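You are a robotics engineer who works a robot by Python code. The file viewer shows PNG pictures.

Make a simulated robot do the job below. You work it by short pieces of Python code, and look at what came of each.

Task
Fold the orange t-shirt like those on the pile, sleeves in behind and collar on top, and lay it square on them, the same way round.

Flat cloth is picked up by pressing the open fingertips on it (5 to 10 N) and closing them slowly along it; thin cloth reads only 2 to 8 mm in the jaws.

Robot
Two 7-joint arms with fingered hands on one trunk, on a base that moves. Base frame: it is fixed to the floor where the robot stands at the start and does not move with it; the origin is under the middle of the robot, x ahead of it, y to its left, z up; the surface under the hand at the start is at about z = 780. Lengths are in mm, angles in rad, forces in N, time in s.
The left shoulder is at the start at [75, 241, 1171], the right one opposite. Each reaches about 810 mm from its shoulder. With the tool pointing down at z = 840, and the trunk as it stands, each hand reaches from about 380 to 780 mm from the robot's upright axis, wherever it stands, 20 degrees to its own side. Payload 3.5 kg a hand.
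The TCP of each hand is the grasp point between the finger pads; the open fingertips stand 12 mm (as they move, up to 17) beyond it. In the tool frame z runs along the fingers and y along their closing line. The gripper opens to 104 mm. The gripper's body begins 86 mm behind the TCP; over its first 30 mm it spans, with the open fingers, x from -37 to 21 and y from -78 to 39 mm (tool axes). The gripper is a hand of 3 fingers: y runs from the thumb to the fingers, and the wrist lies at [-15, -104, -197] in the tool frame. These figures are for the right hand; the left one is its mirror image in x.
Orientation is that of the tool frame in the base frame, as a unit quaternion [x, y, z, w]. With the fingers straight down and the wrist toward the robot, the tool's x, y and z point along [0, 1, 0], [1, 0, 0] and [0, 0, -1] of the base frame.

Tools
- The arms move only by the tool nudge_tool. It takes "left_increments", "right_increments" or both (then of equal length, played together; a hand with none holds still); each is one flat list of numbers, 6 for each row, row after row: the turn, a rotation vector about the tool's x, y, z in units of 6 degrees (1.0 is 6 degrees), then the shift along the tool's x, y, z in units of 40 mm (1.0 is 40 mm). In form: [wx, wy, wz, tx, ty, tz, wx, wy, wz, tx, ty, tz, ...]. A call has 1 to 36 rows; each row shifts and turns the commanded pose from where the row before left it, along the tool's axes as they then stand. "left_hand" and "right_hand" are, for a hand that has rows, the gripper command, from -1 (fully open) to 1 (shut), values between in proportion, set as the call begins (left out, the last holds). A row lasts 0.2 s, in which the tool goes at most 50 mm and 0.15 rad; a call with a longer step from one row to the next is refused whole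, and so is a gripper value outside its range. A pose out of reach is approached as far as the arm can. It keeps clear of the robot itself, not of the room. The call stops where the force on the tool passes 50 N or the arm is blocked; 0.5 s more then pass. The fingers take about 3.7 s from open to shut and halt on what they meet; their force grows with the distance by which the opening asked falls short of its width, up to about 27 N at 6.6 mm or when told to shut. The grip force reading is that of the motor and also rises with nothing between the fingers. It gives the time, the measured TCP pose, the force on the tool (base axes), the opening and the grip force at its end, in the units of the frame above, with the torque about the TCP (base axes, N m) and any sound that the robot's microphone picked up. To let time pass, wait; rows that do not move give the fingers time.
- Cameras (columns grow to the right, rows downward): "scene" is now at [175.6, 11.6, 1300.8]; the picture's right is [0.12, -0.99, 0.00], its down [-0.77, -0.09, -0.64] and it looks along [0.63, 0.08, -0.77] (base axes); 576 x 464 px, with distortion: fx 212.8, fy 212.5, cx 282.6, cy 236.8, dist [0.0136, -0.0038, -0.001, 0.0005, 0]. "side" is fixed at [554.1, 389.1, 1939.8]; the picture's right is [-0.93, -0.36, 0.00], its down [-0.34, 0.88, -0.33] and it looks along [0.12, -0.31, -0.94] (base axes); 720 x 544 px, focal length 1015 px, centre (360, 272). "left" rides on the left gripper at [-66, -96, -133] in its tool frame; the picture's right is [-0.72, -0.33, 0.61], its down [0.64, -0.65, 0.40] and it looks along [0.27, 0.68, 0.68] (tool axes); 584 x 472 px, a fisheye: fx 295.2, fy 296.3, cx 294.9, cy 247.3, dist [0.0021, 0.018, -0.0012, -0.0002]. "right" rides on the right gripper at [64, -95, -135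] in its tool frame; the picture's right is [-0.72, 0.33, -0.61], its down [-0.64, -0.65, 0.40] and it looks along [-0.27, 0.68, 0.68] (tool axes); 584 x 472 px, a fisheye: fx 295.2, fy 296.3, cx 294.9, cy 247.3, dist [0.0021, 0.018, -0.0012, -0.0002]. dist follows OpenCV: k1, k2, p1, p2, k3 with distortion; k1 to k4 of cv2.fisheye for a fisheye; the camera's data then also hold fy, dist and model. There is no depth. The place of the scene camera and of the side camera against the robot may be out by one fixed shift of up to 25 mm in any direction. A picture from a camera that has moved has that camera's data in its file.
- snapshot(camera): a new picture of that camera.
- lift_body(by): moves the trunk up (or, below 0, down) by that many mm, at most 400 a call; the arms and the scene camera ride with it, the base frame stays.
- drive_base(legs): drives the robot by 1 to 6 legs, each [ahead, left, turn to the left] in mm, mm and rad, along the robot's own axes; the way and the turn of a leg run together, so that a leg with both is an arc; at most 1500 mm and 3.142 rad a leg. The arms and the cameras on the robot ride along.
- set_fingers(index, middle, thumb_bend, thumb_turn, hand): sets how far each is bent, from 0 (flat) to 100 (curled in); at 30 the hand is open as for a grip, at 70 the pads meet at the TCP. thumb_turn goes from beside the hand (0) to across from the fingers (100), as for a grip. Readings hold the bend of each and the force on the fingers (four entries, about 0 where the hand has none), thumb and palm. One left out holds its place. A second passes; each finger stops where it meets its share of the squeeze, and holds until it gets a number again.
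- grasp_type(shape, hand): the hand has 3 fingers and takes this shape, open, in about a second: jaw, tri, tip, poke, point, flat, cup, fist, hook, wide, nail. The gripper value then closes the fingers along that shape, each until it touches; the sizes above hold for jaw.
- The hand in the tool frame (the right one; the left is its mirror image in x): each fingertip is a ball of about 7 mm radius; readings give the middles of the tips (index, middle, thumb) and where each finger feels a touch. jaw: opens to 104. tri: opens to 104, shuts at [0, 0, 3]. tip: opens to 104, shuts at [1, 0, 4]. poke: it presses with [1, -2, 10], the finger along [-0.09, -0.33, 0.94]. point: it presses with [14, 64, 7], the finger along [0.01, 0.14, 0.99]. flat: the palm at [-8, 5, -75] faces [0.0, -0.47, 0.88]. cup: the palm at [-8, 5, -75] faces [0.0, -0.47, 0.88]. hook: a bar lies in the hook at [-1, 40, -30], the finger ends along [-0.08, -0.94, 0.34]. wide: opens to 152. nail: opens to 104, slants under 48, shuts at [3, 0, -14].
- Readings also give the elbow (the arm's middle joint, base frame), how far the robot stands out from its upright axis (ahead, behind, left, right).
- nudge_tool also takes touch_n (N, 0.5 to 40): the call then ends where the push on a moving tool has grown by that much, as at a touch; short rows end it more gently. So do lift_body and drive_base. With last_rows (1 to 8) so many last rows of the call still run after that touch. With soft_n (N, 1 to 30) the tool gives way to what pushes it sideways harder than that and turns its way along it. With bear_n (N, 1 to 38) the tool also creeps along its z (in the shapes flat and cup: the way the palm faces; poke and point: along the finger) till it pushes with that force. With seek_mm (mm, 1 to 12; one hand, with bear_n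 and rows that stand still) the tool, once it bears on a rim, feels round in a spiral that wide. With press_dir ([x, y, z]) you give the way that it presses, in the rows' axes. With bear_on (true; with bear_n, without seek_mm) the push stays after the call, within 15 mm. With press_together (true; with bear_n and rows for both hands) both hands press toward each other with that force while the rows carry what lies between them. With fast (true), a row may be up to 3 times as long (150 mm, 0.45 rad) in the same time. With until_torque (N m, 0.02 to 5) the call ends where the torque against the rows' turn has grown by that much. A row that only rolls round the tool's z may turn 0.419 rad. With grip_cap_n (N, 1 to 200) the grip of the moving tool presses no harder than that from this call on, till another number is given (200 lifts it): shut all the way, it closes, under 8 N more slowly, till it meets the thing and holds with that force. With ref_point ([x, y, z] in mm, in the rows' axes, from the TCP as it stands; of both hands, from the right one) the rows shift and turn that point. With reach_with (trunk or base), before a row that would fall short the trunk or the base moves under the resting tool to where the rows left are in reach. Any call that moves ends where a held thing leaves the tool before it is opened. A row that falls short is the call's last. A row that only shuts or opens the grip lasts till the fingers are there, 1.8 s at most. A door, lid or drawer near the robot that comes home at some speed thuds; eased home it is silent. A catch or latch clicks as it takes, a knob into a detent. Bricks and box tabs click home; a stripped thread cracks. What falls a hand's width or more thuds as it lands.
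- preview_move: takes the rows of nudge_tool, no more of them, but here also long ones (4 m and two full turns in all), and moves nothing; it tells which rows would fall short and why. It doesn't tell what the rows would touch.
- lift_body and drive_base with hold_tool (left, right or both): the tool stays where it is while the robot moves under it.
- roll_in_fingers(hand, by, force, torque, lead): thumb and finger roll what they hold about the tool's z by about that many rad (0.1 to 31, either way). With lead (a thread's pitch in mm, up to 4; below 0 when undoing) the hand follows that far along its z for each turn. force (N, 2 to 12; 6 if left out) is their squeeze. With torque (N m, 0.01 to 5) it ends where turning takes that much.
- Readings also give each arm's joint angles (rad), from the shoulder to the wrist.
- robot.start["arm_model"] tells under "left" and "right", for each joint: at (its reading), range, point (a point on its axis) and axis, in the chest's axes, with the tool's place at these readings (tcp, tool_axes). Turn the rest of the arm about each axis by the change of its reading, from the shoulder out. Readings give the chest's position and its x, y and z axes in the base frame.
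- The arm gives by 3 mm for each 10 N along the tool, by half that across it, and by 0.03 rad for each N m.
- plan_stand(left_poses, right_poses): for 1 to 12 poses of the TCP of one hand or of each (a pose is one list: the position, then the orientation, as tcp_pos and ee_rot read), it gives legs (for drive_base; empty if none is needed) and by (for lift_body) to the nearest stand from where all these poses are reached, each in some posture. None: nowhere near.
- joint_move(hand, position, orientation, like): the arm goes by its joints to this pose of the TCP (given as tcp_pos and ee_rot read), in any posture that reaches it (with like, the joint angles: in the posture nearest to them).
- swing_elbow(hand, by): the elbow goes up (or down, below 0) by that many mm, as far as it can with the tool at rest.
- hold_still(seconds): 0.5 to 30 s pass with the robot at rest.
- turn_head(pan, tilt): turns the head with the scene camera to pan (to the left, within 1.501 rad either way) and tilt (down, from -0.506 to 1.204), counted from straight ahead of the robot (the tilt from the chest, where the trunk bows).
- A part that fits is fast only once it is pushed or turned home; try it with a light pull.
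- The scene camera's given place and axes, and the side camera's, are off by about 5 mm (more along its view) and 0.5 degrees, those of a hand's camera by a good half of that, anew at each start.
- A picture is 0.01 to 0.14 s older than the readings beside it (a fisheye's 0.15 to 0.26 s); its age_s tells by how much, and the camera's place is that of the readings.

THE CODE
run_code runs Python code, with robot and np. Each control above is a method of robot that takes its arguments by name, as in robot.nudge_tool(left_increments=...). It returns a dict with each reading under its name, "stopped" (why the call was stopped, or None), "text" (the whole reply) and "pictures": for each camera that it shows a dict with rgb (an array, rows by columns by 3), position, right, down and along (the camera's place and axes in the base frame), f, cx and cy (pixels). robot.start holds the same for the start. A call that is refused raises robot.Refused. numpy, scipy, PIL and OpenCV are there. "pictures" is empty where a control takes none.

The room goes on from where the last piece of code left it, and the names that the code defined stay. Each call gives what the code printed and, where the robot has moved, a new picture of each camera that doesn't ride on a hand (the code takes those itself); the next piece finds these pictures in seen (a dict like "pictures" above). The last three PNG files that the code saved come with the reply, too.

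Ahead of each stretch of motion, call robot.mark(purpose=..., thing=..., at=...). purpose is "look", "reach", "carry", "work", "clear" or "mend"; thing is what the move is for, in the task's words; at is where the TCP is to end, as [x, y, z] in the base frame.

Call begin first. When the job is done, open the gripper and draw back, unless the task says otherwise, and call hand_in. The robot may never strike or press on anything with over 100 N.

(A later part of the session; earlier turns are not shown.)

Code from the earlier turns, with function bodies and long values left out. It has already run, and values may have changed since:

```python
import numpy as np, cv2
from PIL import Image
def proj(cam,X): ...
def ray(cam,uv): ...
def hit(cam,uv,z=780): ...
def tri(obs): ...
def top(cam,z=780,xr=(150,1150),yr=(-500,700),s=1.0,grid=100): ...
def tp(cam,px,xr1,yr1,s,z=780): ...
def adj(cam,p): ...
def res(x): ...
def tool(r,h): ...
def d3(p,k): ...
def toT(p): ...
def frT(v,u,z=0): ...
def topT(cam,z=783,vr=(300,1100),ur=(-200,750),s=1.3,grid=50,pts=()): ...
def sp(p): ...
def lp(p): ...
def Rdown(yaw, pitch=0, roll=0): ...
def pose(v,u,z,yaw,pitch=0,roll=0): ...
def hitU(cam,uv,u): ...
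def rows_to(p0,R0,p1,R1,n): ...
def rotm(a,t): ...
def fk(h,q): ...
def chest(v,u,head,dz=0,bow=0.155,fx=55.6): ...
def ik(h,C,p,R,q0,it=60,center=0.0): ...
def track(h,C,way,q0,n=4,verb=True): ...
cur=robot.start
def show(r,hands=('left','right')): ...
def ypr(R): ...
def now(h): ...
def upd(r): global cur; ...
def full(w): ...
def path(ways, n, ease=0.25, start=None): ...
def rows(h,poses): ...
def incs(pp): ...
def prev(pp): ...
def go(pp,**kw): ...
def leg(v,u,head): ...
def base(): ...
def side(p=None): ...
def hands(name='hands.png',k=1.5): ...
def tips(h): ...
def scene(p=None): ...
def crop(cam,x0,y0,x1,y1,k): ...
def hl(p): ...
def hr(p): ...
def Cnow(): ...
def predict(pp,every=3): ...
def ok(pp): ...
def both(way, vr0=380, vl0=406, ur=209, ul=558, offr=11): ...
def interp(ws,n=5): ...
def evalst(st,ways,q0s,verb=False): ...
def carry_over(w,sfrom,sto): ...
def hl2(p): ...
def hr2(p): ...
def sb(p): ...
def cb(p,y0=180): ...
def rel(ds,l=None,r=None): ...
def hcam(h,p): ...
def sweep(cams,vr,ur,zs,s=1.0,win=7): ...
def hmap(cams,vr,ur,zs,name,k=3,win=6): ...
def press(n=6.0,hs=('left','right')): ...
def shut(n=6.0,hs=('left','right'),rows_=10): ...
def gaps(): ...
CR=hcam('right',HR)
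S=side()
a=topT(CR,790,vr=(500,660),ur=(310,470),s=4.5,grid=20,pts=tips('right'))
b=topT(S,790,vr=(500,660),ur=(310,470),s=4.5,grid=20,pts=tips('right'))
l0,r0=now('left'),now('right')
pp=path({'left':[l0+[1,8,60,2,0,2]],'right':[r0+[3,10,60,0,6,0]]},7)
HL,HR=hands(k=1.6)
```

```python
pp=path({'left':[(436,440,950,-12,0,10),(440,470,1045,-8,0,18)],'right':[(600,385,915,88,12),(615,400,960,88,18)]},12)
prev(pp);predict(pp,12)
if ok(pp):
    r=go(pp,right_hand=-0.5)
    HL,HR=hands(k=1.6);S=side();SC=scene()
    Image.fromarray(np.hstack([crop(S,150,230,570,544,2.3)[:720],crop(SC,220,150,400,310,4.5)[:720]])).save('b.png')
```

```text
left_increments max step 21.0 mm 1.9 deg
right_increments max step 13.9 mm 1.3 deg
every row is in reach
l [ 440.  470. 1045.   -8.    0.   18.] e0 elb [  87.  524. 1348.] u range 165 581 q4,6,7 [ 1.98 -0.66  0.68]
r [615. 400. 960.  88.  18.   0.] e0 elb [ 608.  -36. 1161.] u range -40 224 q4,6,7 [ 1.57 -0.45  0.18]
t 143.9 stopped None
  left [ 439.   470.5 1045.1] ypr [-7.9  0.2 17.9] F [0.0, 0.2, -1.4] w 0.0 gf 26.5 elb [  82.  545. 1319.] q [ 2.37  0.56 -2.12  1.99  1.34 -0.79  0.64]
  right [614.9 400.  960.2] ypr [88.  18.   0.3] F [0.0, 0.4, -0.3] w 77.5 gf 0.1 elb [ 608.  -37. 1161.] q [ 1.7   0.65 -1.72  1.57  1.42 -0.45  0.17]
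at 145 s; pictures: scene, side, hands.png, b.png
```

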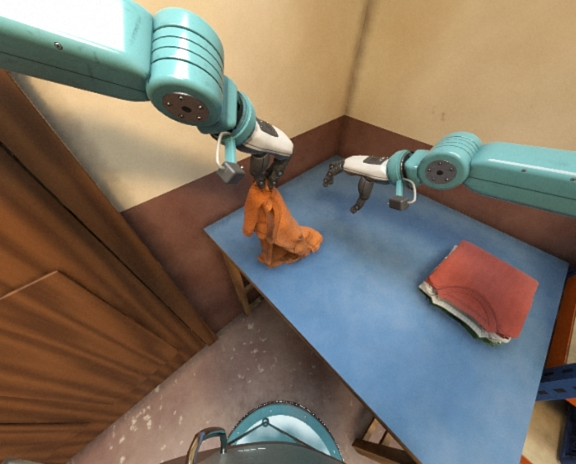

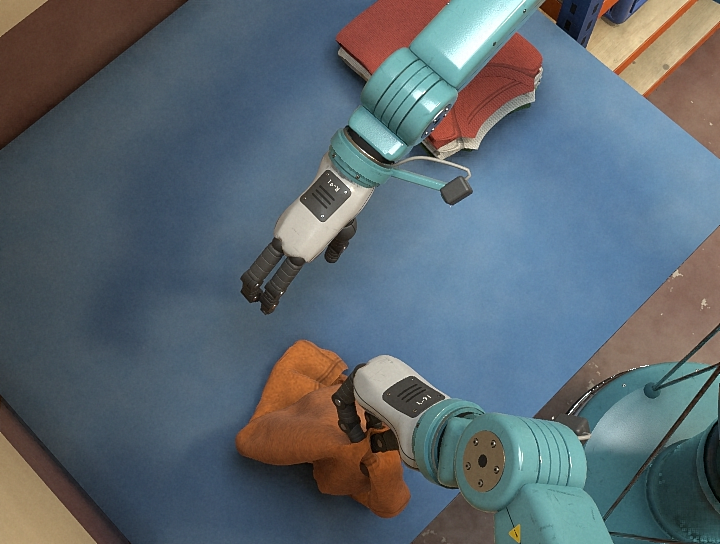

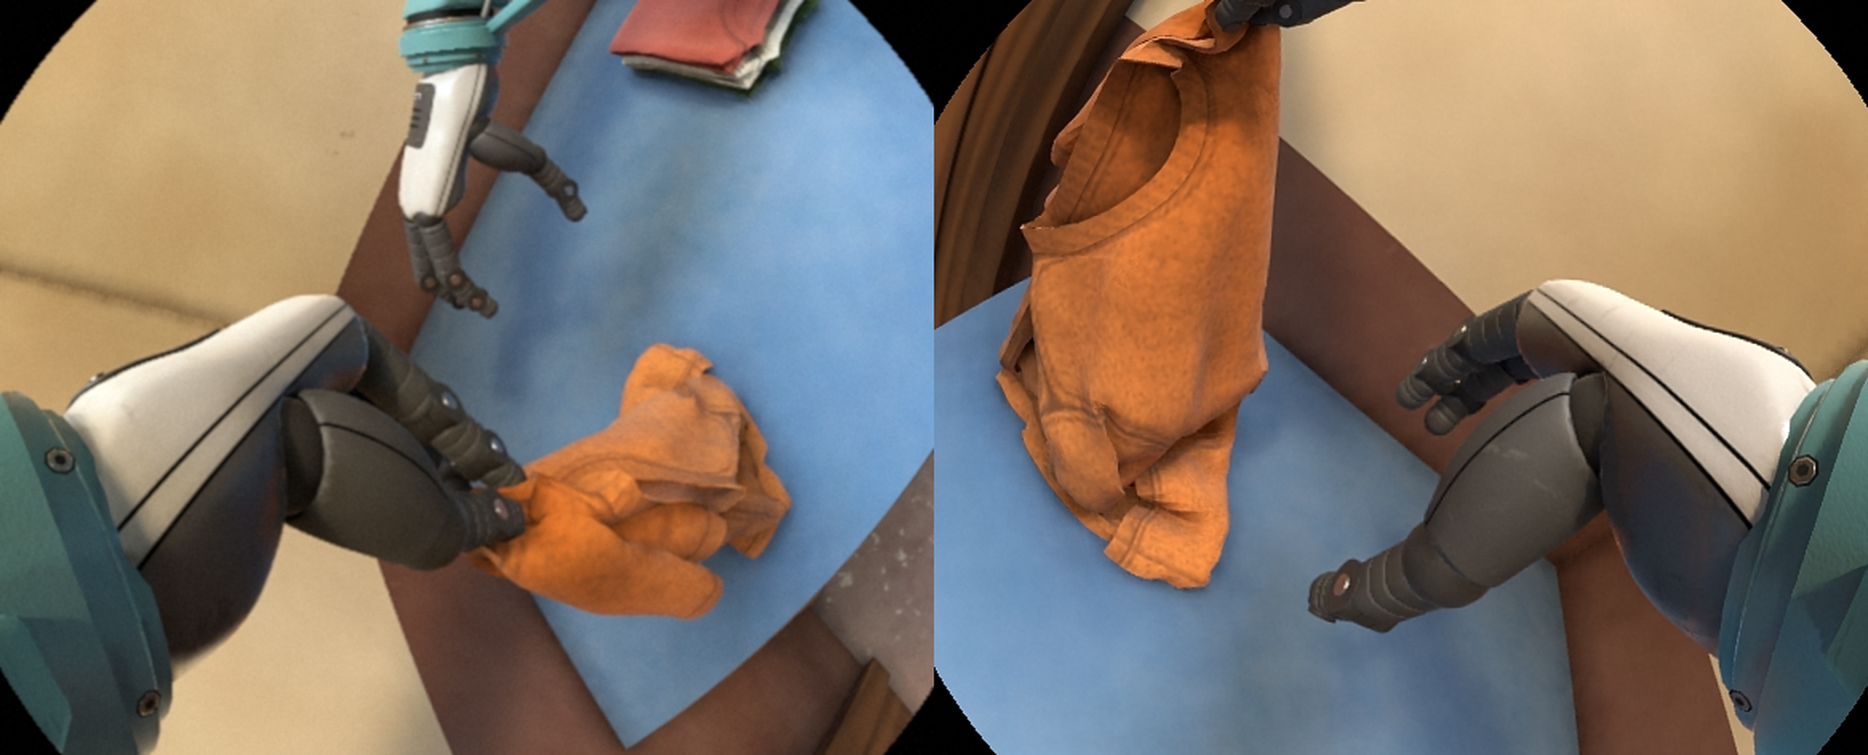

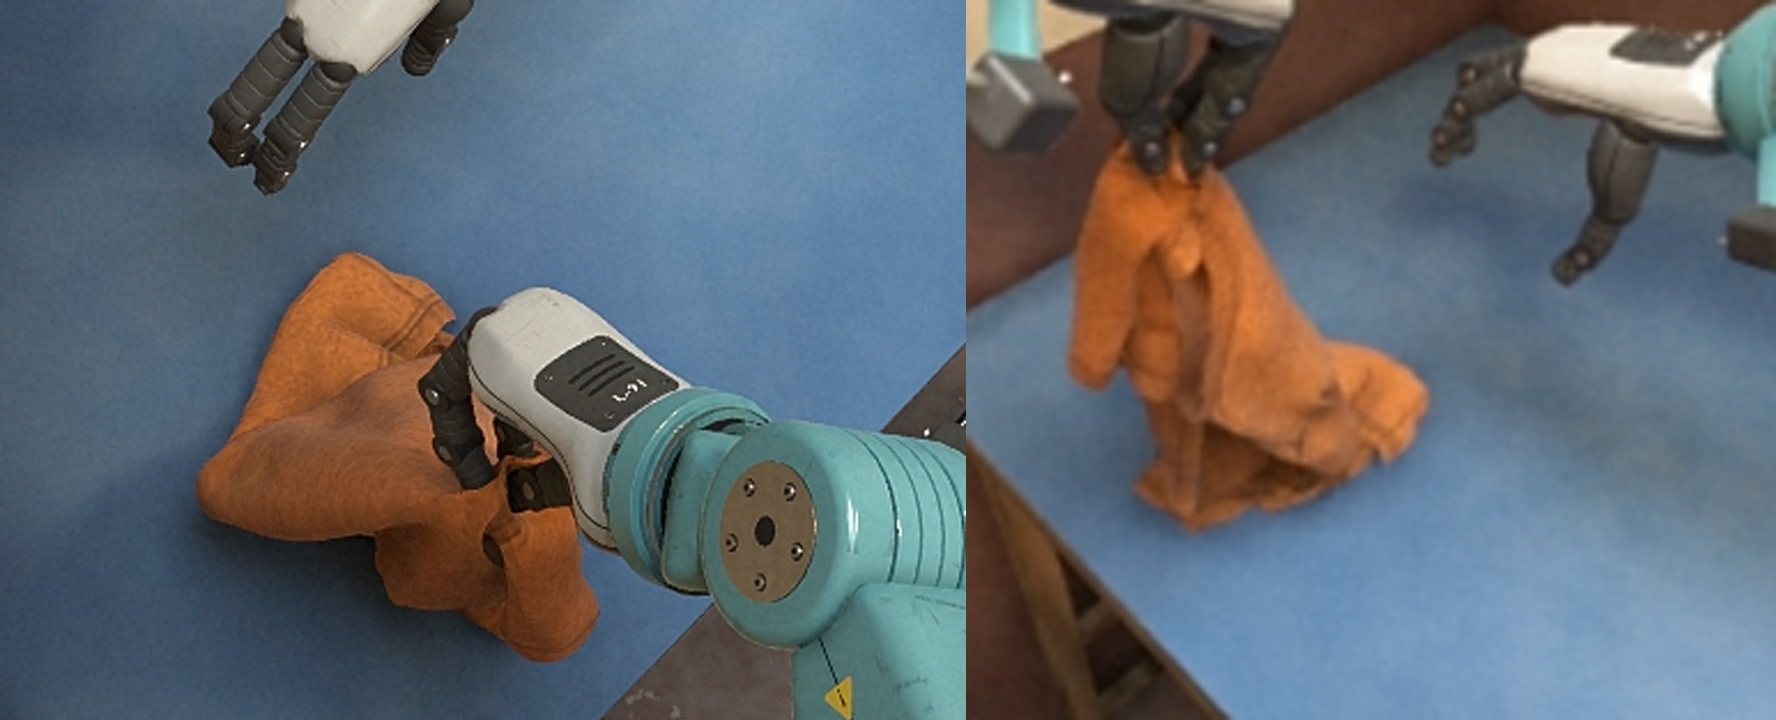

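```python
CL,CR=hcam('left',HL),hcam('right',HR)
Image.fromarray(np.hstack([crop(CR,20,0,240,380,3),crop(CL,330,180,530,420,4.75)])).save('a.png')
for n,o in {'far collar tip':[(SC,cb((1198,418),150)),(CL,hl2((745,488))),(CR,hr2((1022,228)))],
 'near collar tip':[(SC,cb((1187,272),150)),(CL,hl2((640,497))),(CR,hr2((1122,60)))],
 'seam':[(SC,cb((1305,455),150)),(CL,hl2((742,412))),(CR,hr2((1042,420)))],
 'hemcorner':[(S,(150+455/2.3,230+315/2.3)),(CL,hl2((712,362))),(CR,hr2((1105,553)))]}.items():
    X,e=tri(o);print(n,toT(X).round(0),np.round(e,1), toT(tri(o[1:])[0]).round(0))
```

```text
far collar tip [414. 434. 904.] [2.9 2.8 0.7] [412. 436. 903.]
near collar tip [418. 445. 997.] [5.2 5.3 0.4] [415. 448. 995.]
seam [476. 412. 831.] [4.2 4.  0.7] [474. 414. 826.]
hemcorner [544. 398. 781.] [2.7 2.2 1.8] [546. 400. 778.]
at 145 s; pictures: a.png
```

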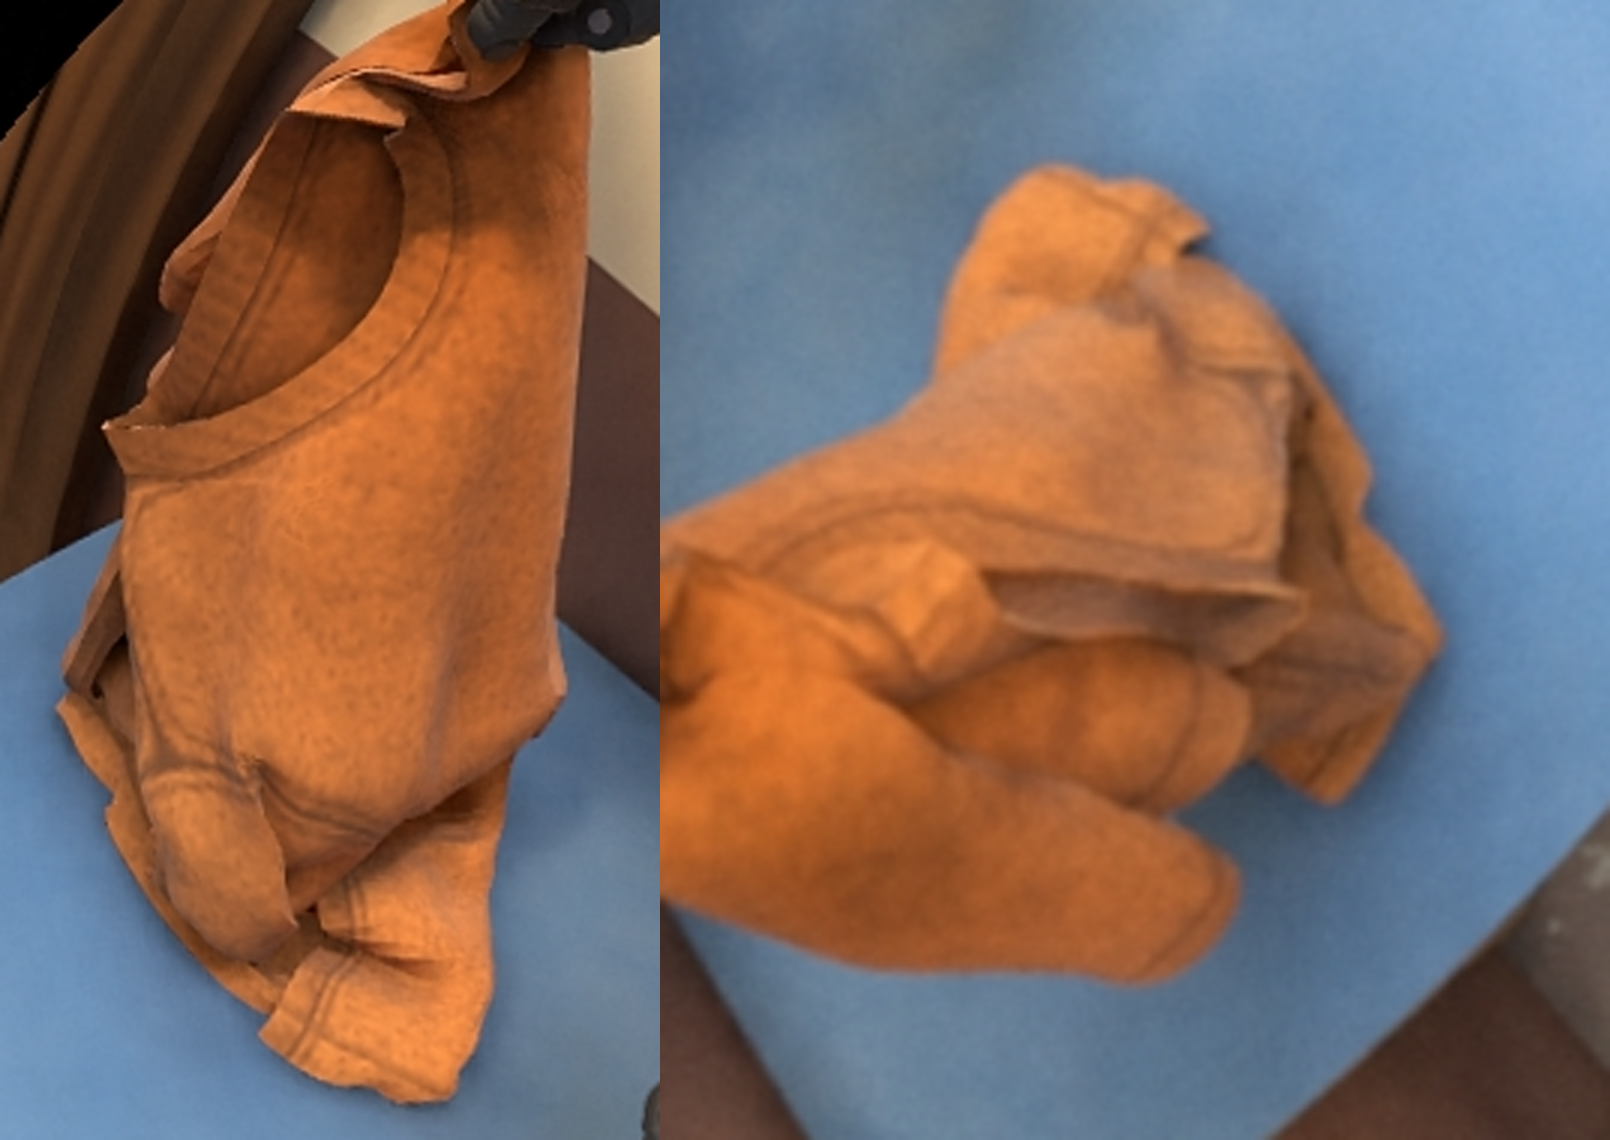

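```python
pp=path({'left':[(465,520,1205,-8,0,25)],'right':[(590,360,985,60,12,25),(520,330,1020,25,0,60)]},15,ease=0.2)
prev(pp);predict(pp,5)
```

```text
Traceback (most recent call last):
  File "code52", line 2, in <module>
    pp=path({'left':[(465,520,1205,-8,0,25)],'right':[(590,360,985,60,12,25),(520,330,1020,25,0,60)]},15,ease=0.2)
  File "code10", line 24, in path
    d=np.max([np.maximum(np.linalg.norm(np.diff(w[:,:3],axis=0),axis=1),4*np.linalg.norm(np.diff(w[:,3:],axis=0),axis=1)) for w in W.values()],axis=0)+1e-3
      ~~~~~~^^^^^^^^^^^^^^^^^^^^^^^^^^^^^^^^^^^^^^^^^^^^^^^^^^^^^^^^^^^^^^^^^^^^^^^^^^^^^^^^^^^^^^^^^^^^^^^^^^^^^^^^^^^^^^^^^^^^^^^^^^^^^^^^^^^^^^^^^^
ValueError: setting an array element with a sequence. The requested array has an inhomogeneous shape after 1 dimensions. The detected shape was (2,) + inhomogeneous part.
at 145 s; pictures: none, as the robot has not moved
```

```python
pp=path({'left':[(452,495,1125,-8,0,22),(465,520,1205,-8,0,25)],'right':[(575,385,990,60,10,28),(520,365,1020,30,0,55)]},15,ease=0.2)
prev(pp);predict(pp,5)
```

```text
left_increments max step 13.4 mm 0.7 deg
right_increments max step 10.4 mm 6.1 deg
every row is in reach
l [ 447.  486. 1095.   -8.    0.   21.] e0 elb [  76.  536. 1337.] u range 176 577 q4,6,7 [ 1.9  -0.84  0.47]
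l [ 457.  505. 1157.   -8.    0.   23.] e0 elb [  74.  525. 1353.] u range 194 568 q4,6,7 [ 1.74 -0.93  0.27]
l [ 465.  520. 1205.   -8.    0.   25.] e0 elb [  78.  516. 1362.] u range 213 557 q4,6,7 [ 1.59 -1.01  0.11]
r [591. 391. 979.  71.  13.  18.] e0 elb [ 609.  -47. 1167.] u range -49 225 q4,6,7 [ 1.65 -0.54  0.6 ]
r [ 555.  378. 1002.   48.    6.   39.] e0 elb [ 610.  -79. 1150.] u range -80 227 q4,6,7 [ 1.89 -0.61  1.4 ]
r [ 520.  365. 1020.   30.    0.   55.] e0 elb [ 602. -100. 1105.] u range -100 220 q4,6,7 [ 2.17 -0.83  2.11]
at 145 s; pictures: scene, side
```

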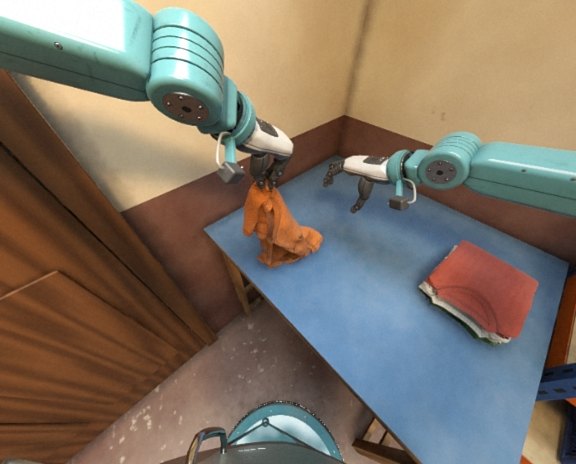

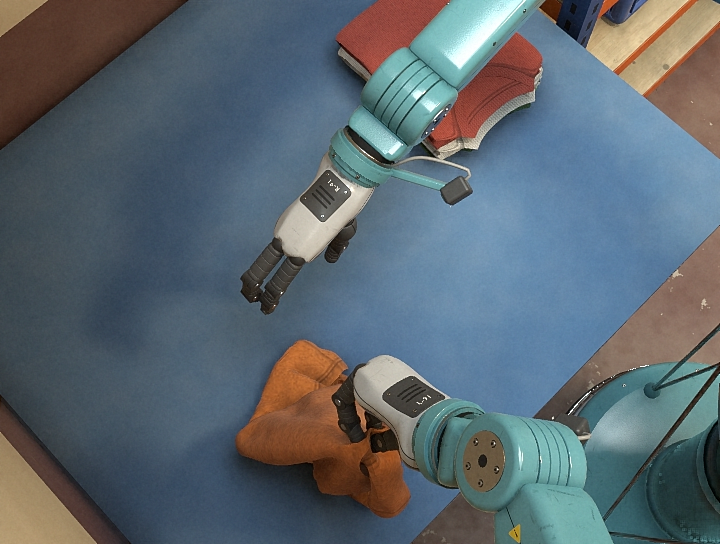

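```python
pp=path({'left':[(452,495,1125,-8,0,22),(465,520,1205,-8,0,25)],'right':[(580,405,990,50,8,22),(515,405,1025,10,0,52)]},16,ease=0.2)
prev(pp);predict({'right':pp['right']},4)
def post(el): el=toT(el);return np.hypot(max(651-el[0],0),max(el[1]+135,0))
q=np.array(cur['right_joint angles']);mind=1e9
for a in pp['right']:
    q,e,er,pts=ik('right',Cnow(),frT(*a[:3]),Rdown(*a[3:]),q);mind=min(mind,post(pts[3]))
print(mind)
if mind>90 and ok(pp):
    r=go(pp)
    HL,HR=hands(k=1.6);S=side();SC=scene()
    Image.fromarray(np.hstack([crop(S,150,230,570,544,2.3)[:720],crop(SC,190,100,400,310,3.5)[:720]])).save('b.png')
```

```text
left_increments max step 13.3 mm 0.7 deg
right_increments max step 10.9 mm 6.9 deg
every row is in reach
r [602. 403. 973.  71.  13.   9.] e0 elb [ 607.  -28. 1170.] u range -30 226 q4,6,7 [ 1.64 -0.62  0.73]
r [577. 405. 992.  48.   7.  24.] e0 elb [ 607.  -27. 1163.] u range -27 226 q4,6,7 [ 1.77 -0.84  1.36]
r [ 544.  405. 1011.   25.    3.   39.] e0 elb [ 605.  -27. 1138.] u range -27 215 q4,6,7 [ 1.98 -1.1   2.02]
r [ 515.  405. 1025.   10.    0.   52.] e0 elb [ 596.   -7. 1108.] u range -7 192 q4,6,7 [ 2.13 -1.38  2.46]
108.7061505007653
t 148.3 stopped None
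  left [ 464.7  518.8 1205.1] ypr [-8.   0.  25.1] F [0.1, 0.2, -2.1] w 0.0 gf 26.6 elb [  78.  517. 1360.] q [ 2.52  0.5  -1.95  1.59  1.74 -1.03  0.12]
  right [ 514.7  405.6 1024.2] ypr [ 9.8  0.1 52.3] F [0.5, -0.4, -0.2] w 77.5 gf 0.0 elb [ 595.   -6. 1106.] q [ 1.48  0.54 -1.44  2.13  0.37 -1.38  2.46]
at 150 s; pictures: scene, side, hands.png, b.png
```

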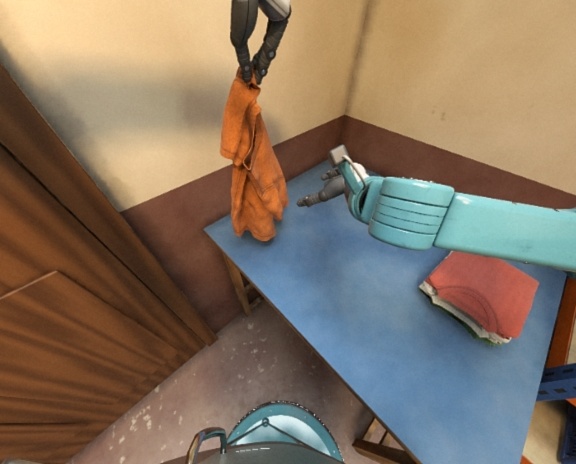

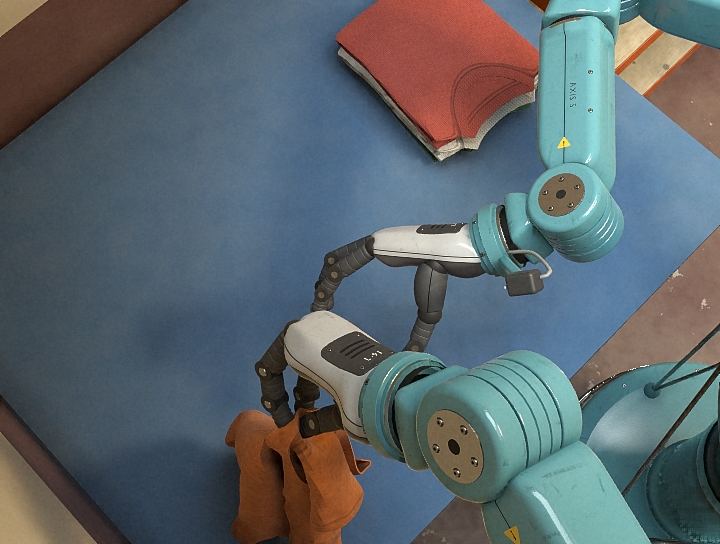

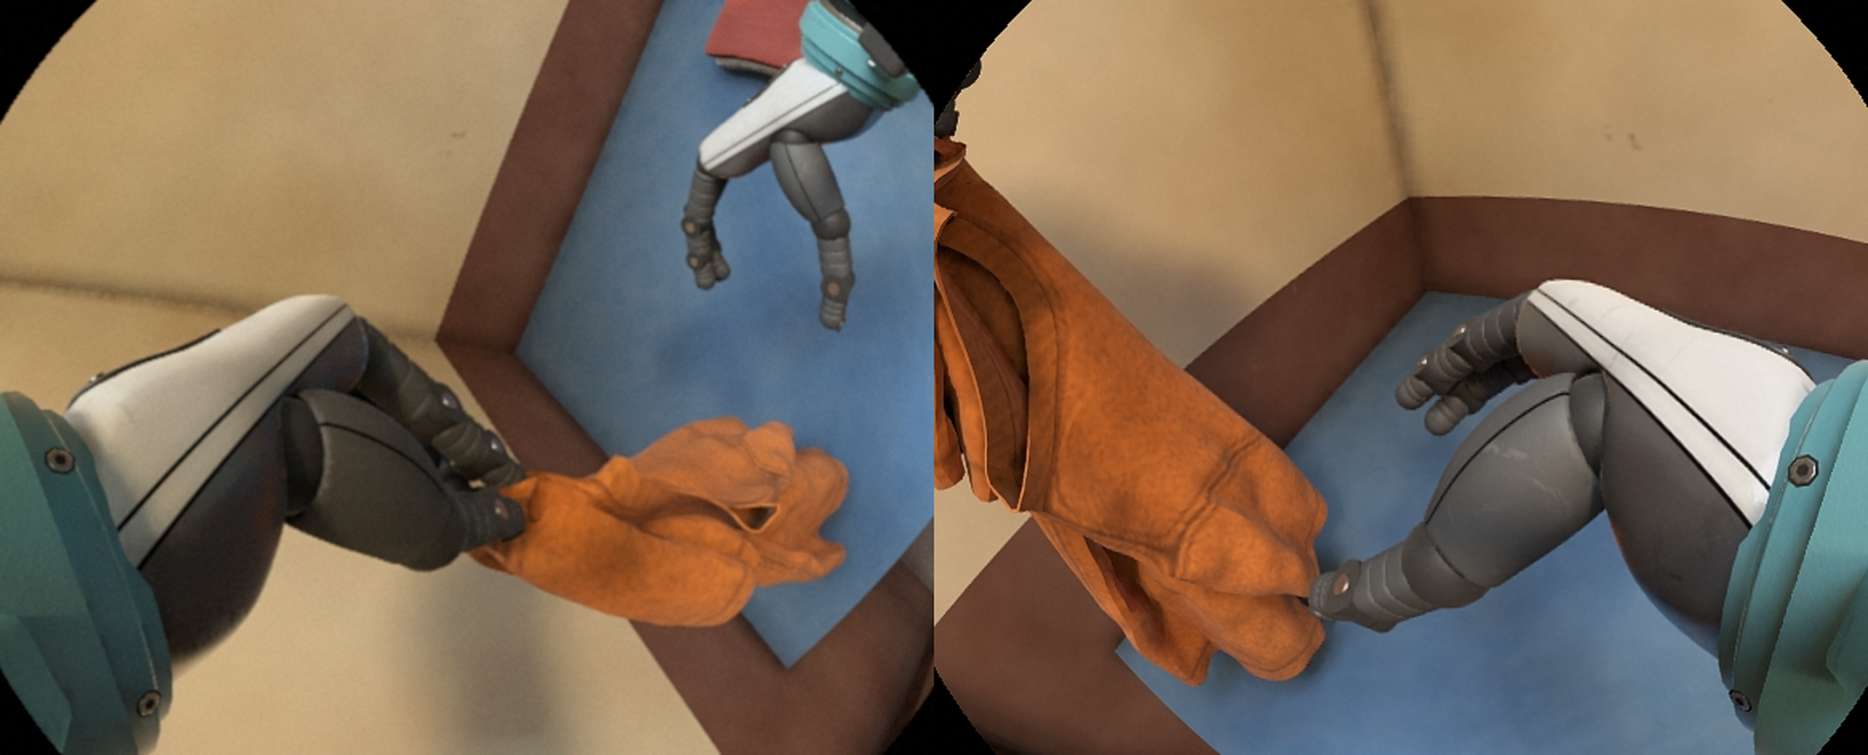

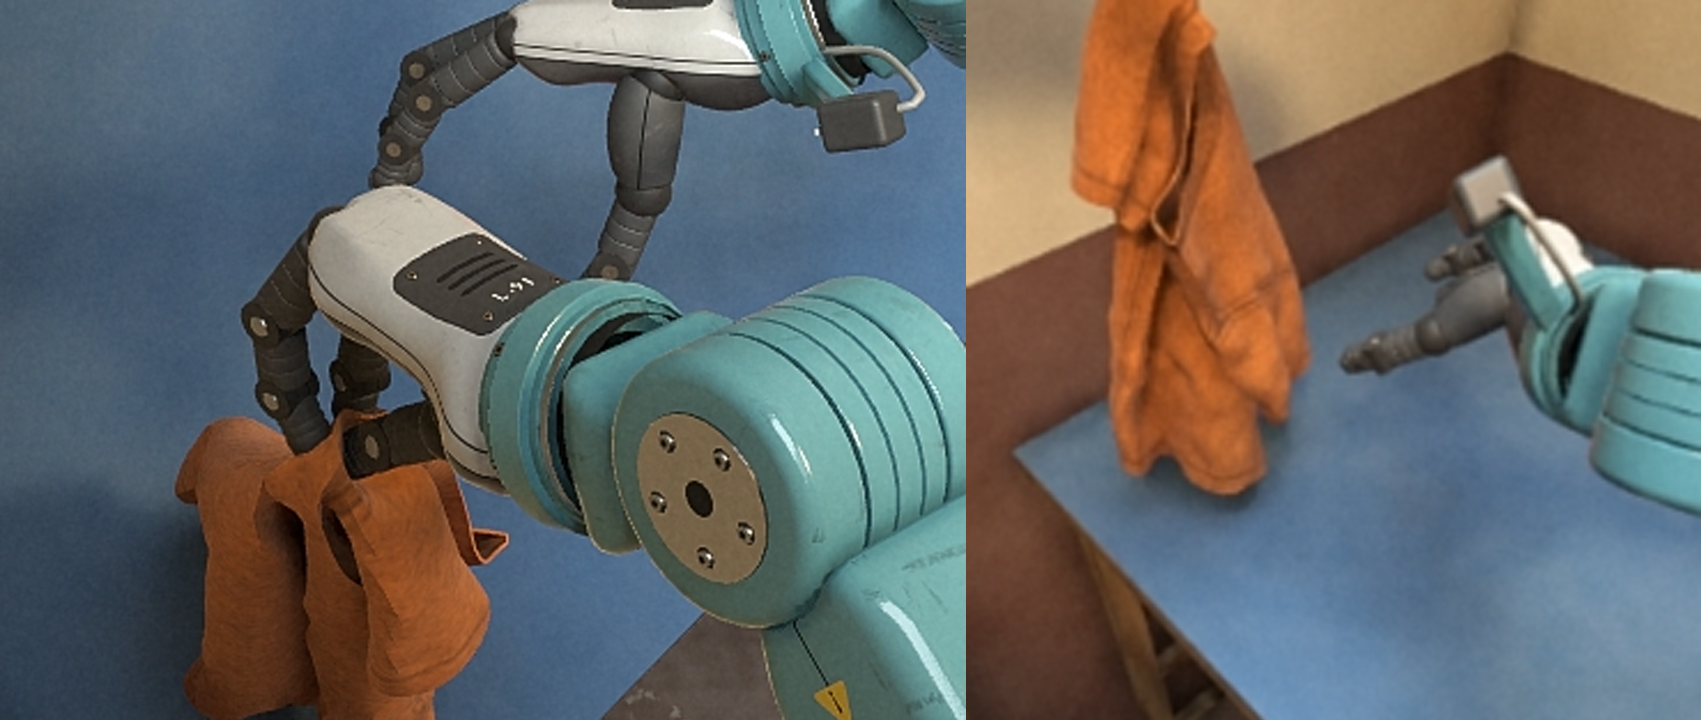

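```python
CL,CR=hcam('left',HL),hcam('right',HR)
Image.fromarray(np.hstack([crop(CR,0,80,270,440,3),crop(CL,360,230,560,410,6)])).save('a.png')
def cb2(p): return (190+(p[0]-966)/3.5,100+p[1]/3.5)
for n,o in {'far collar tip':[(SC,cb2((1175,243))),(CL,hl2((778,505))),(CR,hr2((1020,510))),(S,(150+508/2.3,230+535/2.3))],
 'seam':[(SC,cb2((1215,335))),(CL,hl2((750,452))),(CR,hr2((1172,572)))],
 'sleeve low':[(SC,cb2((1283,422))),(CL,hl2((785,425))),(CR,hr2((1305,598)))],
 'hem lobe':[(SC,cb2((1232,493))),(CL,hl2((846,480))),(CR,hr2((1285,680)))],
 'hem corner':[(SC,cb2((1137,476))),(CL,hl2((845,552))),(CR,hr2((1197,685)))]}.items():
    X,e=tri(o);print(n,toT(X).round(0),np.round(e,1))
```

```text
far collar tip [ 416.  488. 1075.] [2.9 2.7 0.4 1.3]
seam [455. 500. 992.] [ 8.5 19.9 12. ]
sleeve low [497. 494. 882.] [5.7 6.7 7.3]
hem lobe [442. 503. 827.] [9.2 5.8 4. ]
hem corner [395. 553. 843.] [2.8 1.2 1.7]
at 150 s; pictures: none, as the robot has not moved
```

View /workdir/runs/start0/a.png

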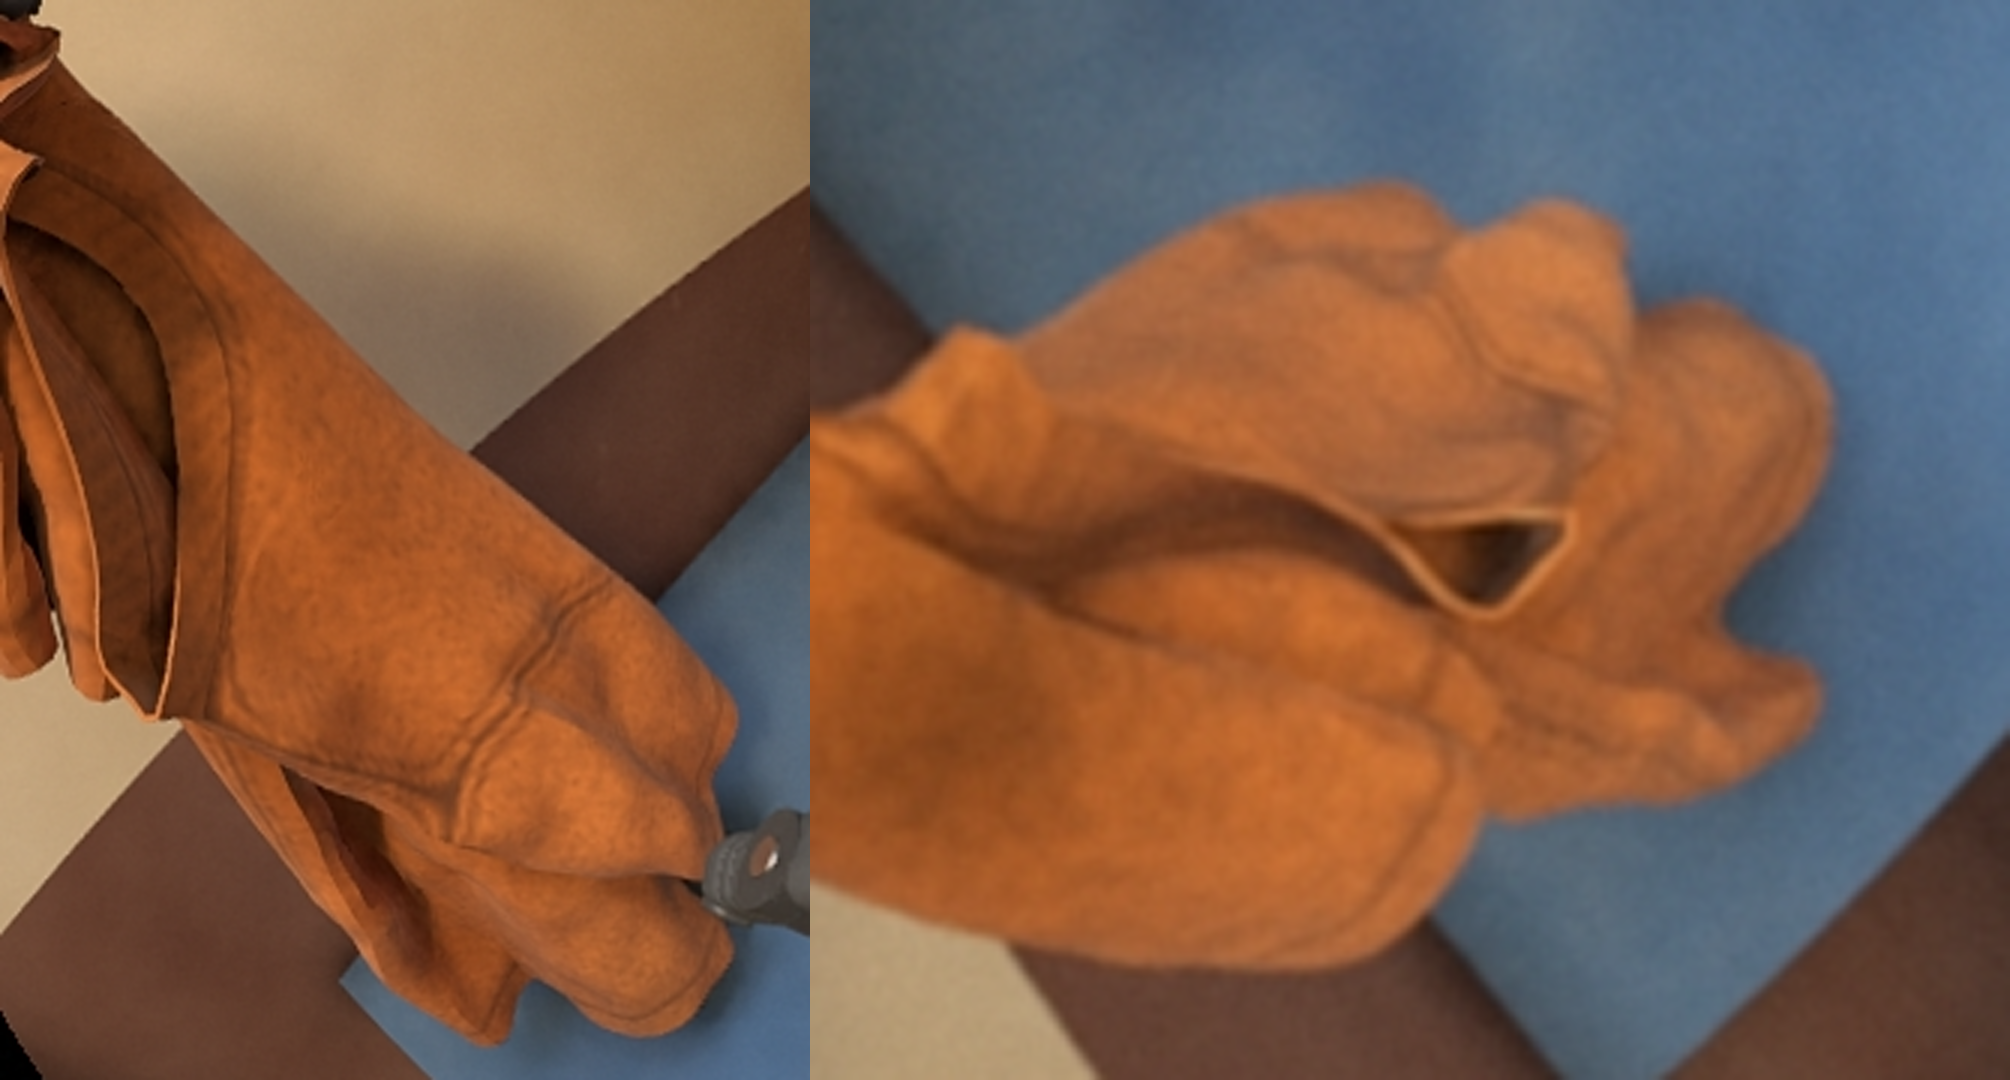

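```python
def ar(p): return (p[0]/3,80+p[1]/3)
def al(p): return (360+(p[0]-810)/6,230+p[1]/6)
Pq={}
for n,o in {'neck':[(CL,al((1555,495))),(CR,ar((205,718)))],'seam end':[(CL,al((1620,412))),(CR,ar((450,842)))],'seam mid':[(CL,al((1435,290))),(CR,ar((525,700)))],'seam far':[(CL,al((1240,222))),(CR,ar((605,578)))],
 'near sleeve end':[(CL,al((1495,720))),(CR,ar((95,695)))],'near sleeve end2':[(CL,al((1430,900))),(CR,ar((35,668)))],'collar loop':[(CL,al((1485,612))),(CR,ar((102,655)))]}.items():
    X,e=tri(o);Pq[n]=toT(X);print(n,toT(X).round(0),np.round(e,1),proj(SC,X).round(0))
```

```text
neck [ 421.  494. 1065.] [0.6 0.6] [[249. 171.]]
seam end [442. 500. 985.] [0.1 0.1] [[259. 197.]]
seam mid [484. 504. 994.] [1.3 1.3] [[272. 186.]]
seam far [534. 523. 986.] [2.5 2.5] [[282. 177.]]
near sleeve end [ 406.  518. 1075.] [0.8 0.8] [[234. 165.]]
near sleeve end2 [ 395.  541. 1080.] [2.1 2.1] [[222. 159.]]
collar loop [ 414.  505. 1085.] [0.9 0.9] [[241. 161.]]
at 150 s; pictures: none, as the robot has not moved
```

```python
pp=path({'left':[(475,525,1205,58,0,15)],'right':[(480,395,1040,-2,0,58)]},14,ease=0.25)
prev(pp);predict(pp,7)
if ok(pp):
    r=go(pp,right_hand=-0.15)
    HL,HR=hands(k=1.6);S=side();SC=scene()
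    CL,CR=hcam('left',HL),hcam('right',HR)
```

```text
left_increments max step 1.0 mm 5.8 deg
right_increments max step 3.5 mm 1.1 deg
every row is in reach
l [ 470.  522. 1205.   25.    0.   20.] e0 elb [ 121.  472. 1384.] u range 205 527 q4,6,7 [ 1.43 -1.23  0.67]
l [ 475.  525. 1205.   58.    0.   15.] e0 elb [ 172.  432. 1379.] u range 230 487 q4,6,7 [ 1.14 -1.49  1.07]
r [ 497.  400. 1032.    4.    0.   55.] e0 elb [ 588.   14. 1098.] u range 13 173 q4,6,7 [ 2.19 -1.57  2.58]
r [ 480.  395. 1040.   -2.    0.   58.] e0 elb [ 577.   40. 1091.] u range 37 153 q4,6,7 [ 2.23 -1.76  2.69]
t 152.8 stopped None
  left [ 474.8  525.4 1204.5] ypr [58.   0.1 15. ] F [-0.8, -0.6, -0.9] w 0.0 gf 26.7 elb [ 174.  445. 1369.] q [ 2.48  0.1  -2.05  1.14  1.71 -1.56  1.09]
  right [ 479.8  395.  1040.2] ypr [-1.9  0.1 57.8] F [0.9, 1.6, 1.0] w 59.2 gf 0.1 elb [ 576.   40. 1092.] q [ 1.44  0.37 -1.46  2.23  0.21 -1.77  2.68]
at 154 s; pictures: scene, side, hands.png
```

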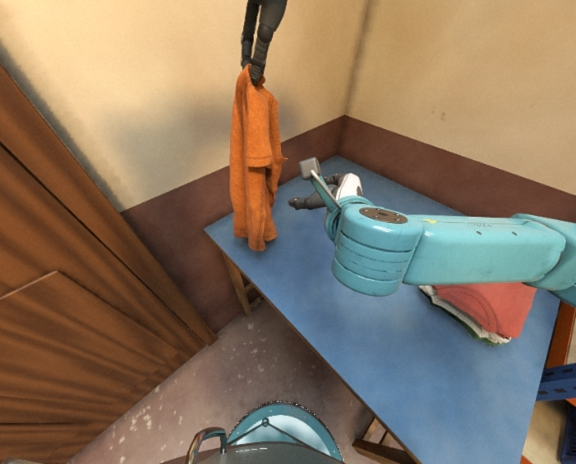

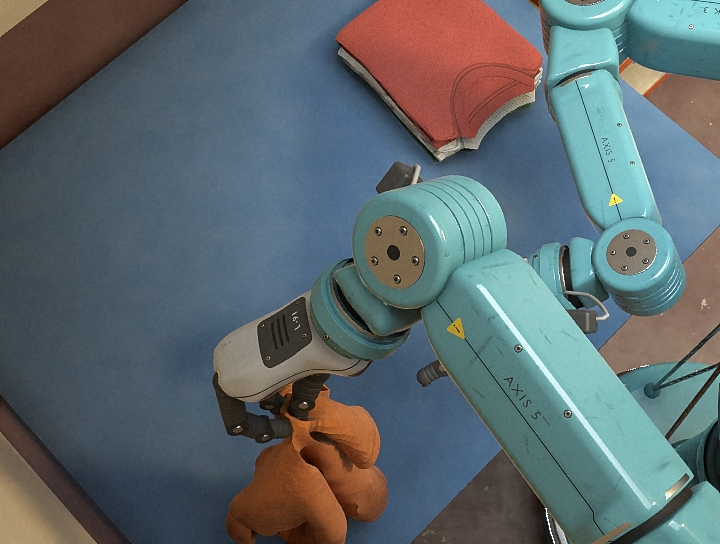

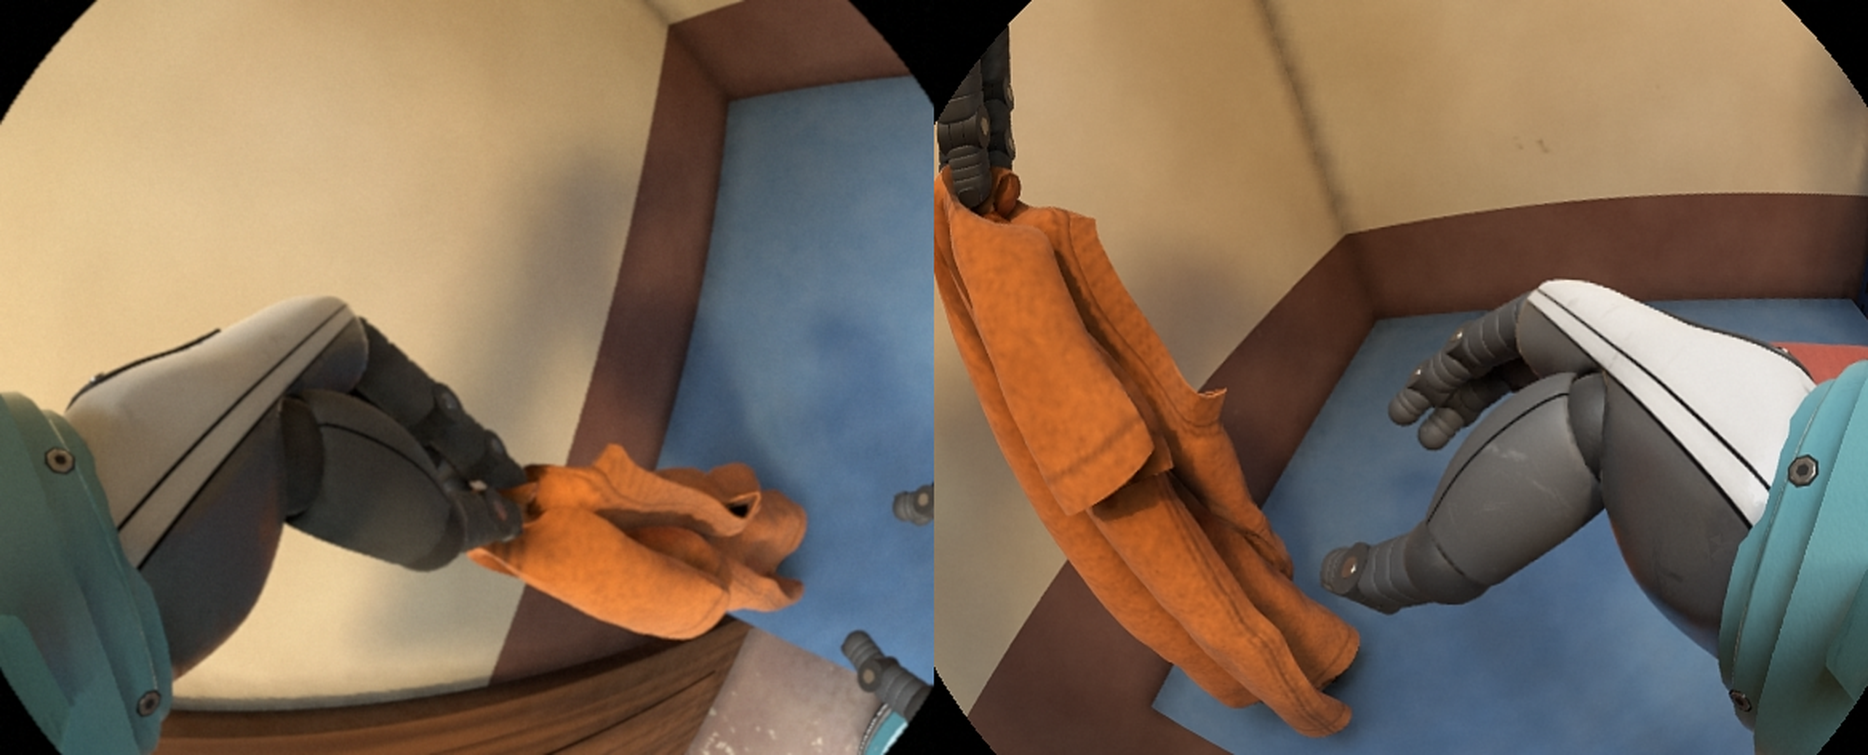

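```python
SCb=crop(SC,225,110,305,260,6.0)
Image.fromarray(np.hstack([crop(CR,60,200,285,470,3.334)[:900],crop(CL,380,260,530,410,6),SCb])).save('c1.png')
for n,o in {'tip':[(CL,hl2((760,493))),(CR,hr2((1226,390))),(SC,(287,158))]}.items():
    X,e=tri(o);print(n,toT(X).round(0),np.round(e,1))
for p in [(1222,425),(1240,470),(1255,505),(1268,518),(1293,568)]:
    d=ray(CR,hr2(p));print(p,[(toT(CR['position']+d*t).round(0).tolist(),proj(SC,CR['position']+d*t)[0].round(0).tolist(),(proj(CL,CR['position']+d*t)[0]).round(0).tolist()) for t in (250,290,330)])
```

```text
tip [ 500.  473. 1071.] [1.9 3.1 1.2]
(1222, 425) [([502.0, 500.0, 1045.0], [278.0, 164.0], [457.0, 300.0]), ([522.0, 529.0, 1025.0], [276.0, 163.0], [444.0, 276.0]), ([541.0, 558.0, 1006.0], [274.0, 163.0], [434.0, 257.0])]
(1240, 470) [([490.0, 492.0, 1024.0], [277.0, 176.0], [467.0, 316.0]), ([508.0, 520.0, 1001.0], [275.0, 176.0], [456.0, 293.0]), ([526.0, 548.0, 979.0], [273.0, 176.0], [447.0, 275.0])]
(1255, 505) [([480.0, 485.0, 1009.0], [276.0, 185.0], [474.0, 328.0]), ([496.0, 512.0, 984.0], [274.0, 186.0], [464.0, 307.0]), ([513.0, 538.0, 958.0], [272.0, 186.0], [456.0, 290.0])]
(1268, 518) [([478.0, 479.0, 1001.0], [277.0, 189.0], [480.0, 331.0]), ([494.0, 505.0, 975.0], [275.0, 190.0], [471.0, 311.0]), ([510.0, 531.0, 949.0], [273.0, 191.0], [463.0, 294.0])]
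(1293, 568) [([463.0, 466.0, 981.0], [276.0, 202.0], [491.0, 349.0]), ([476.0, 489.0, 952.0], [274.0, 204.0], [483.0, 330.0]), ([489.0, 513.0, 922.0], [272.0, 206.0], [477.0, 315.0])]
at 154 s; pictures: none, as the robot has not moved
```

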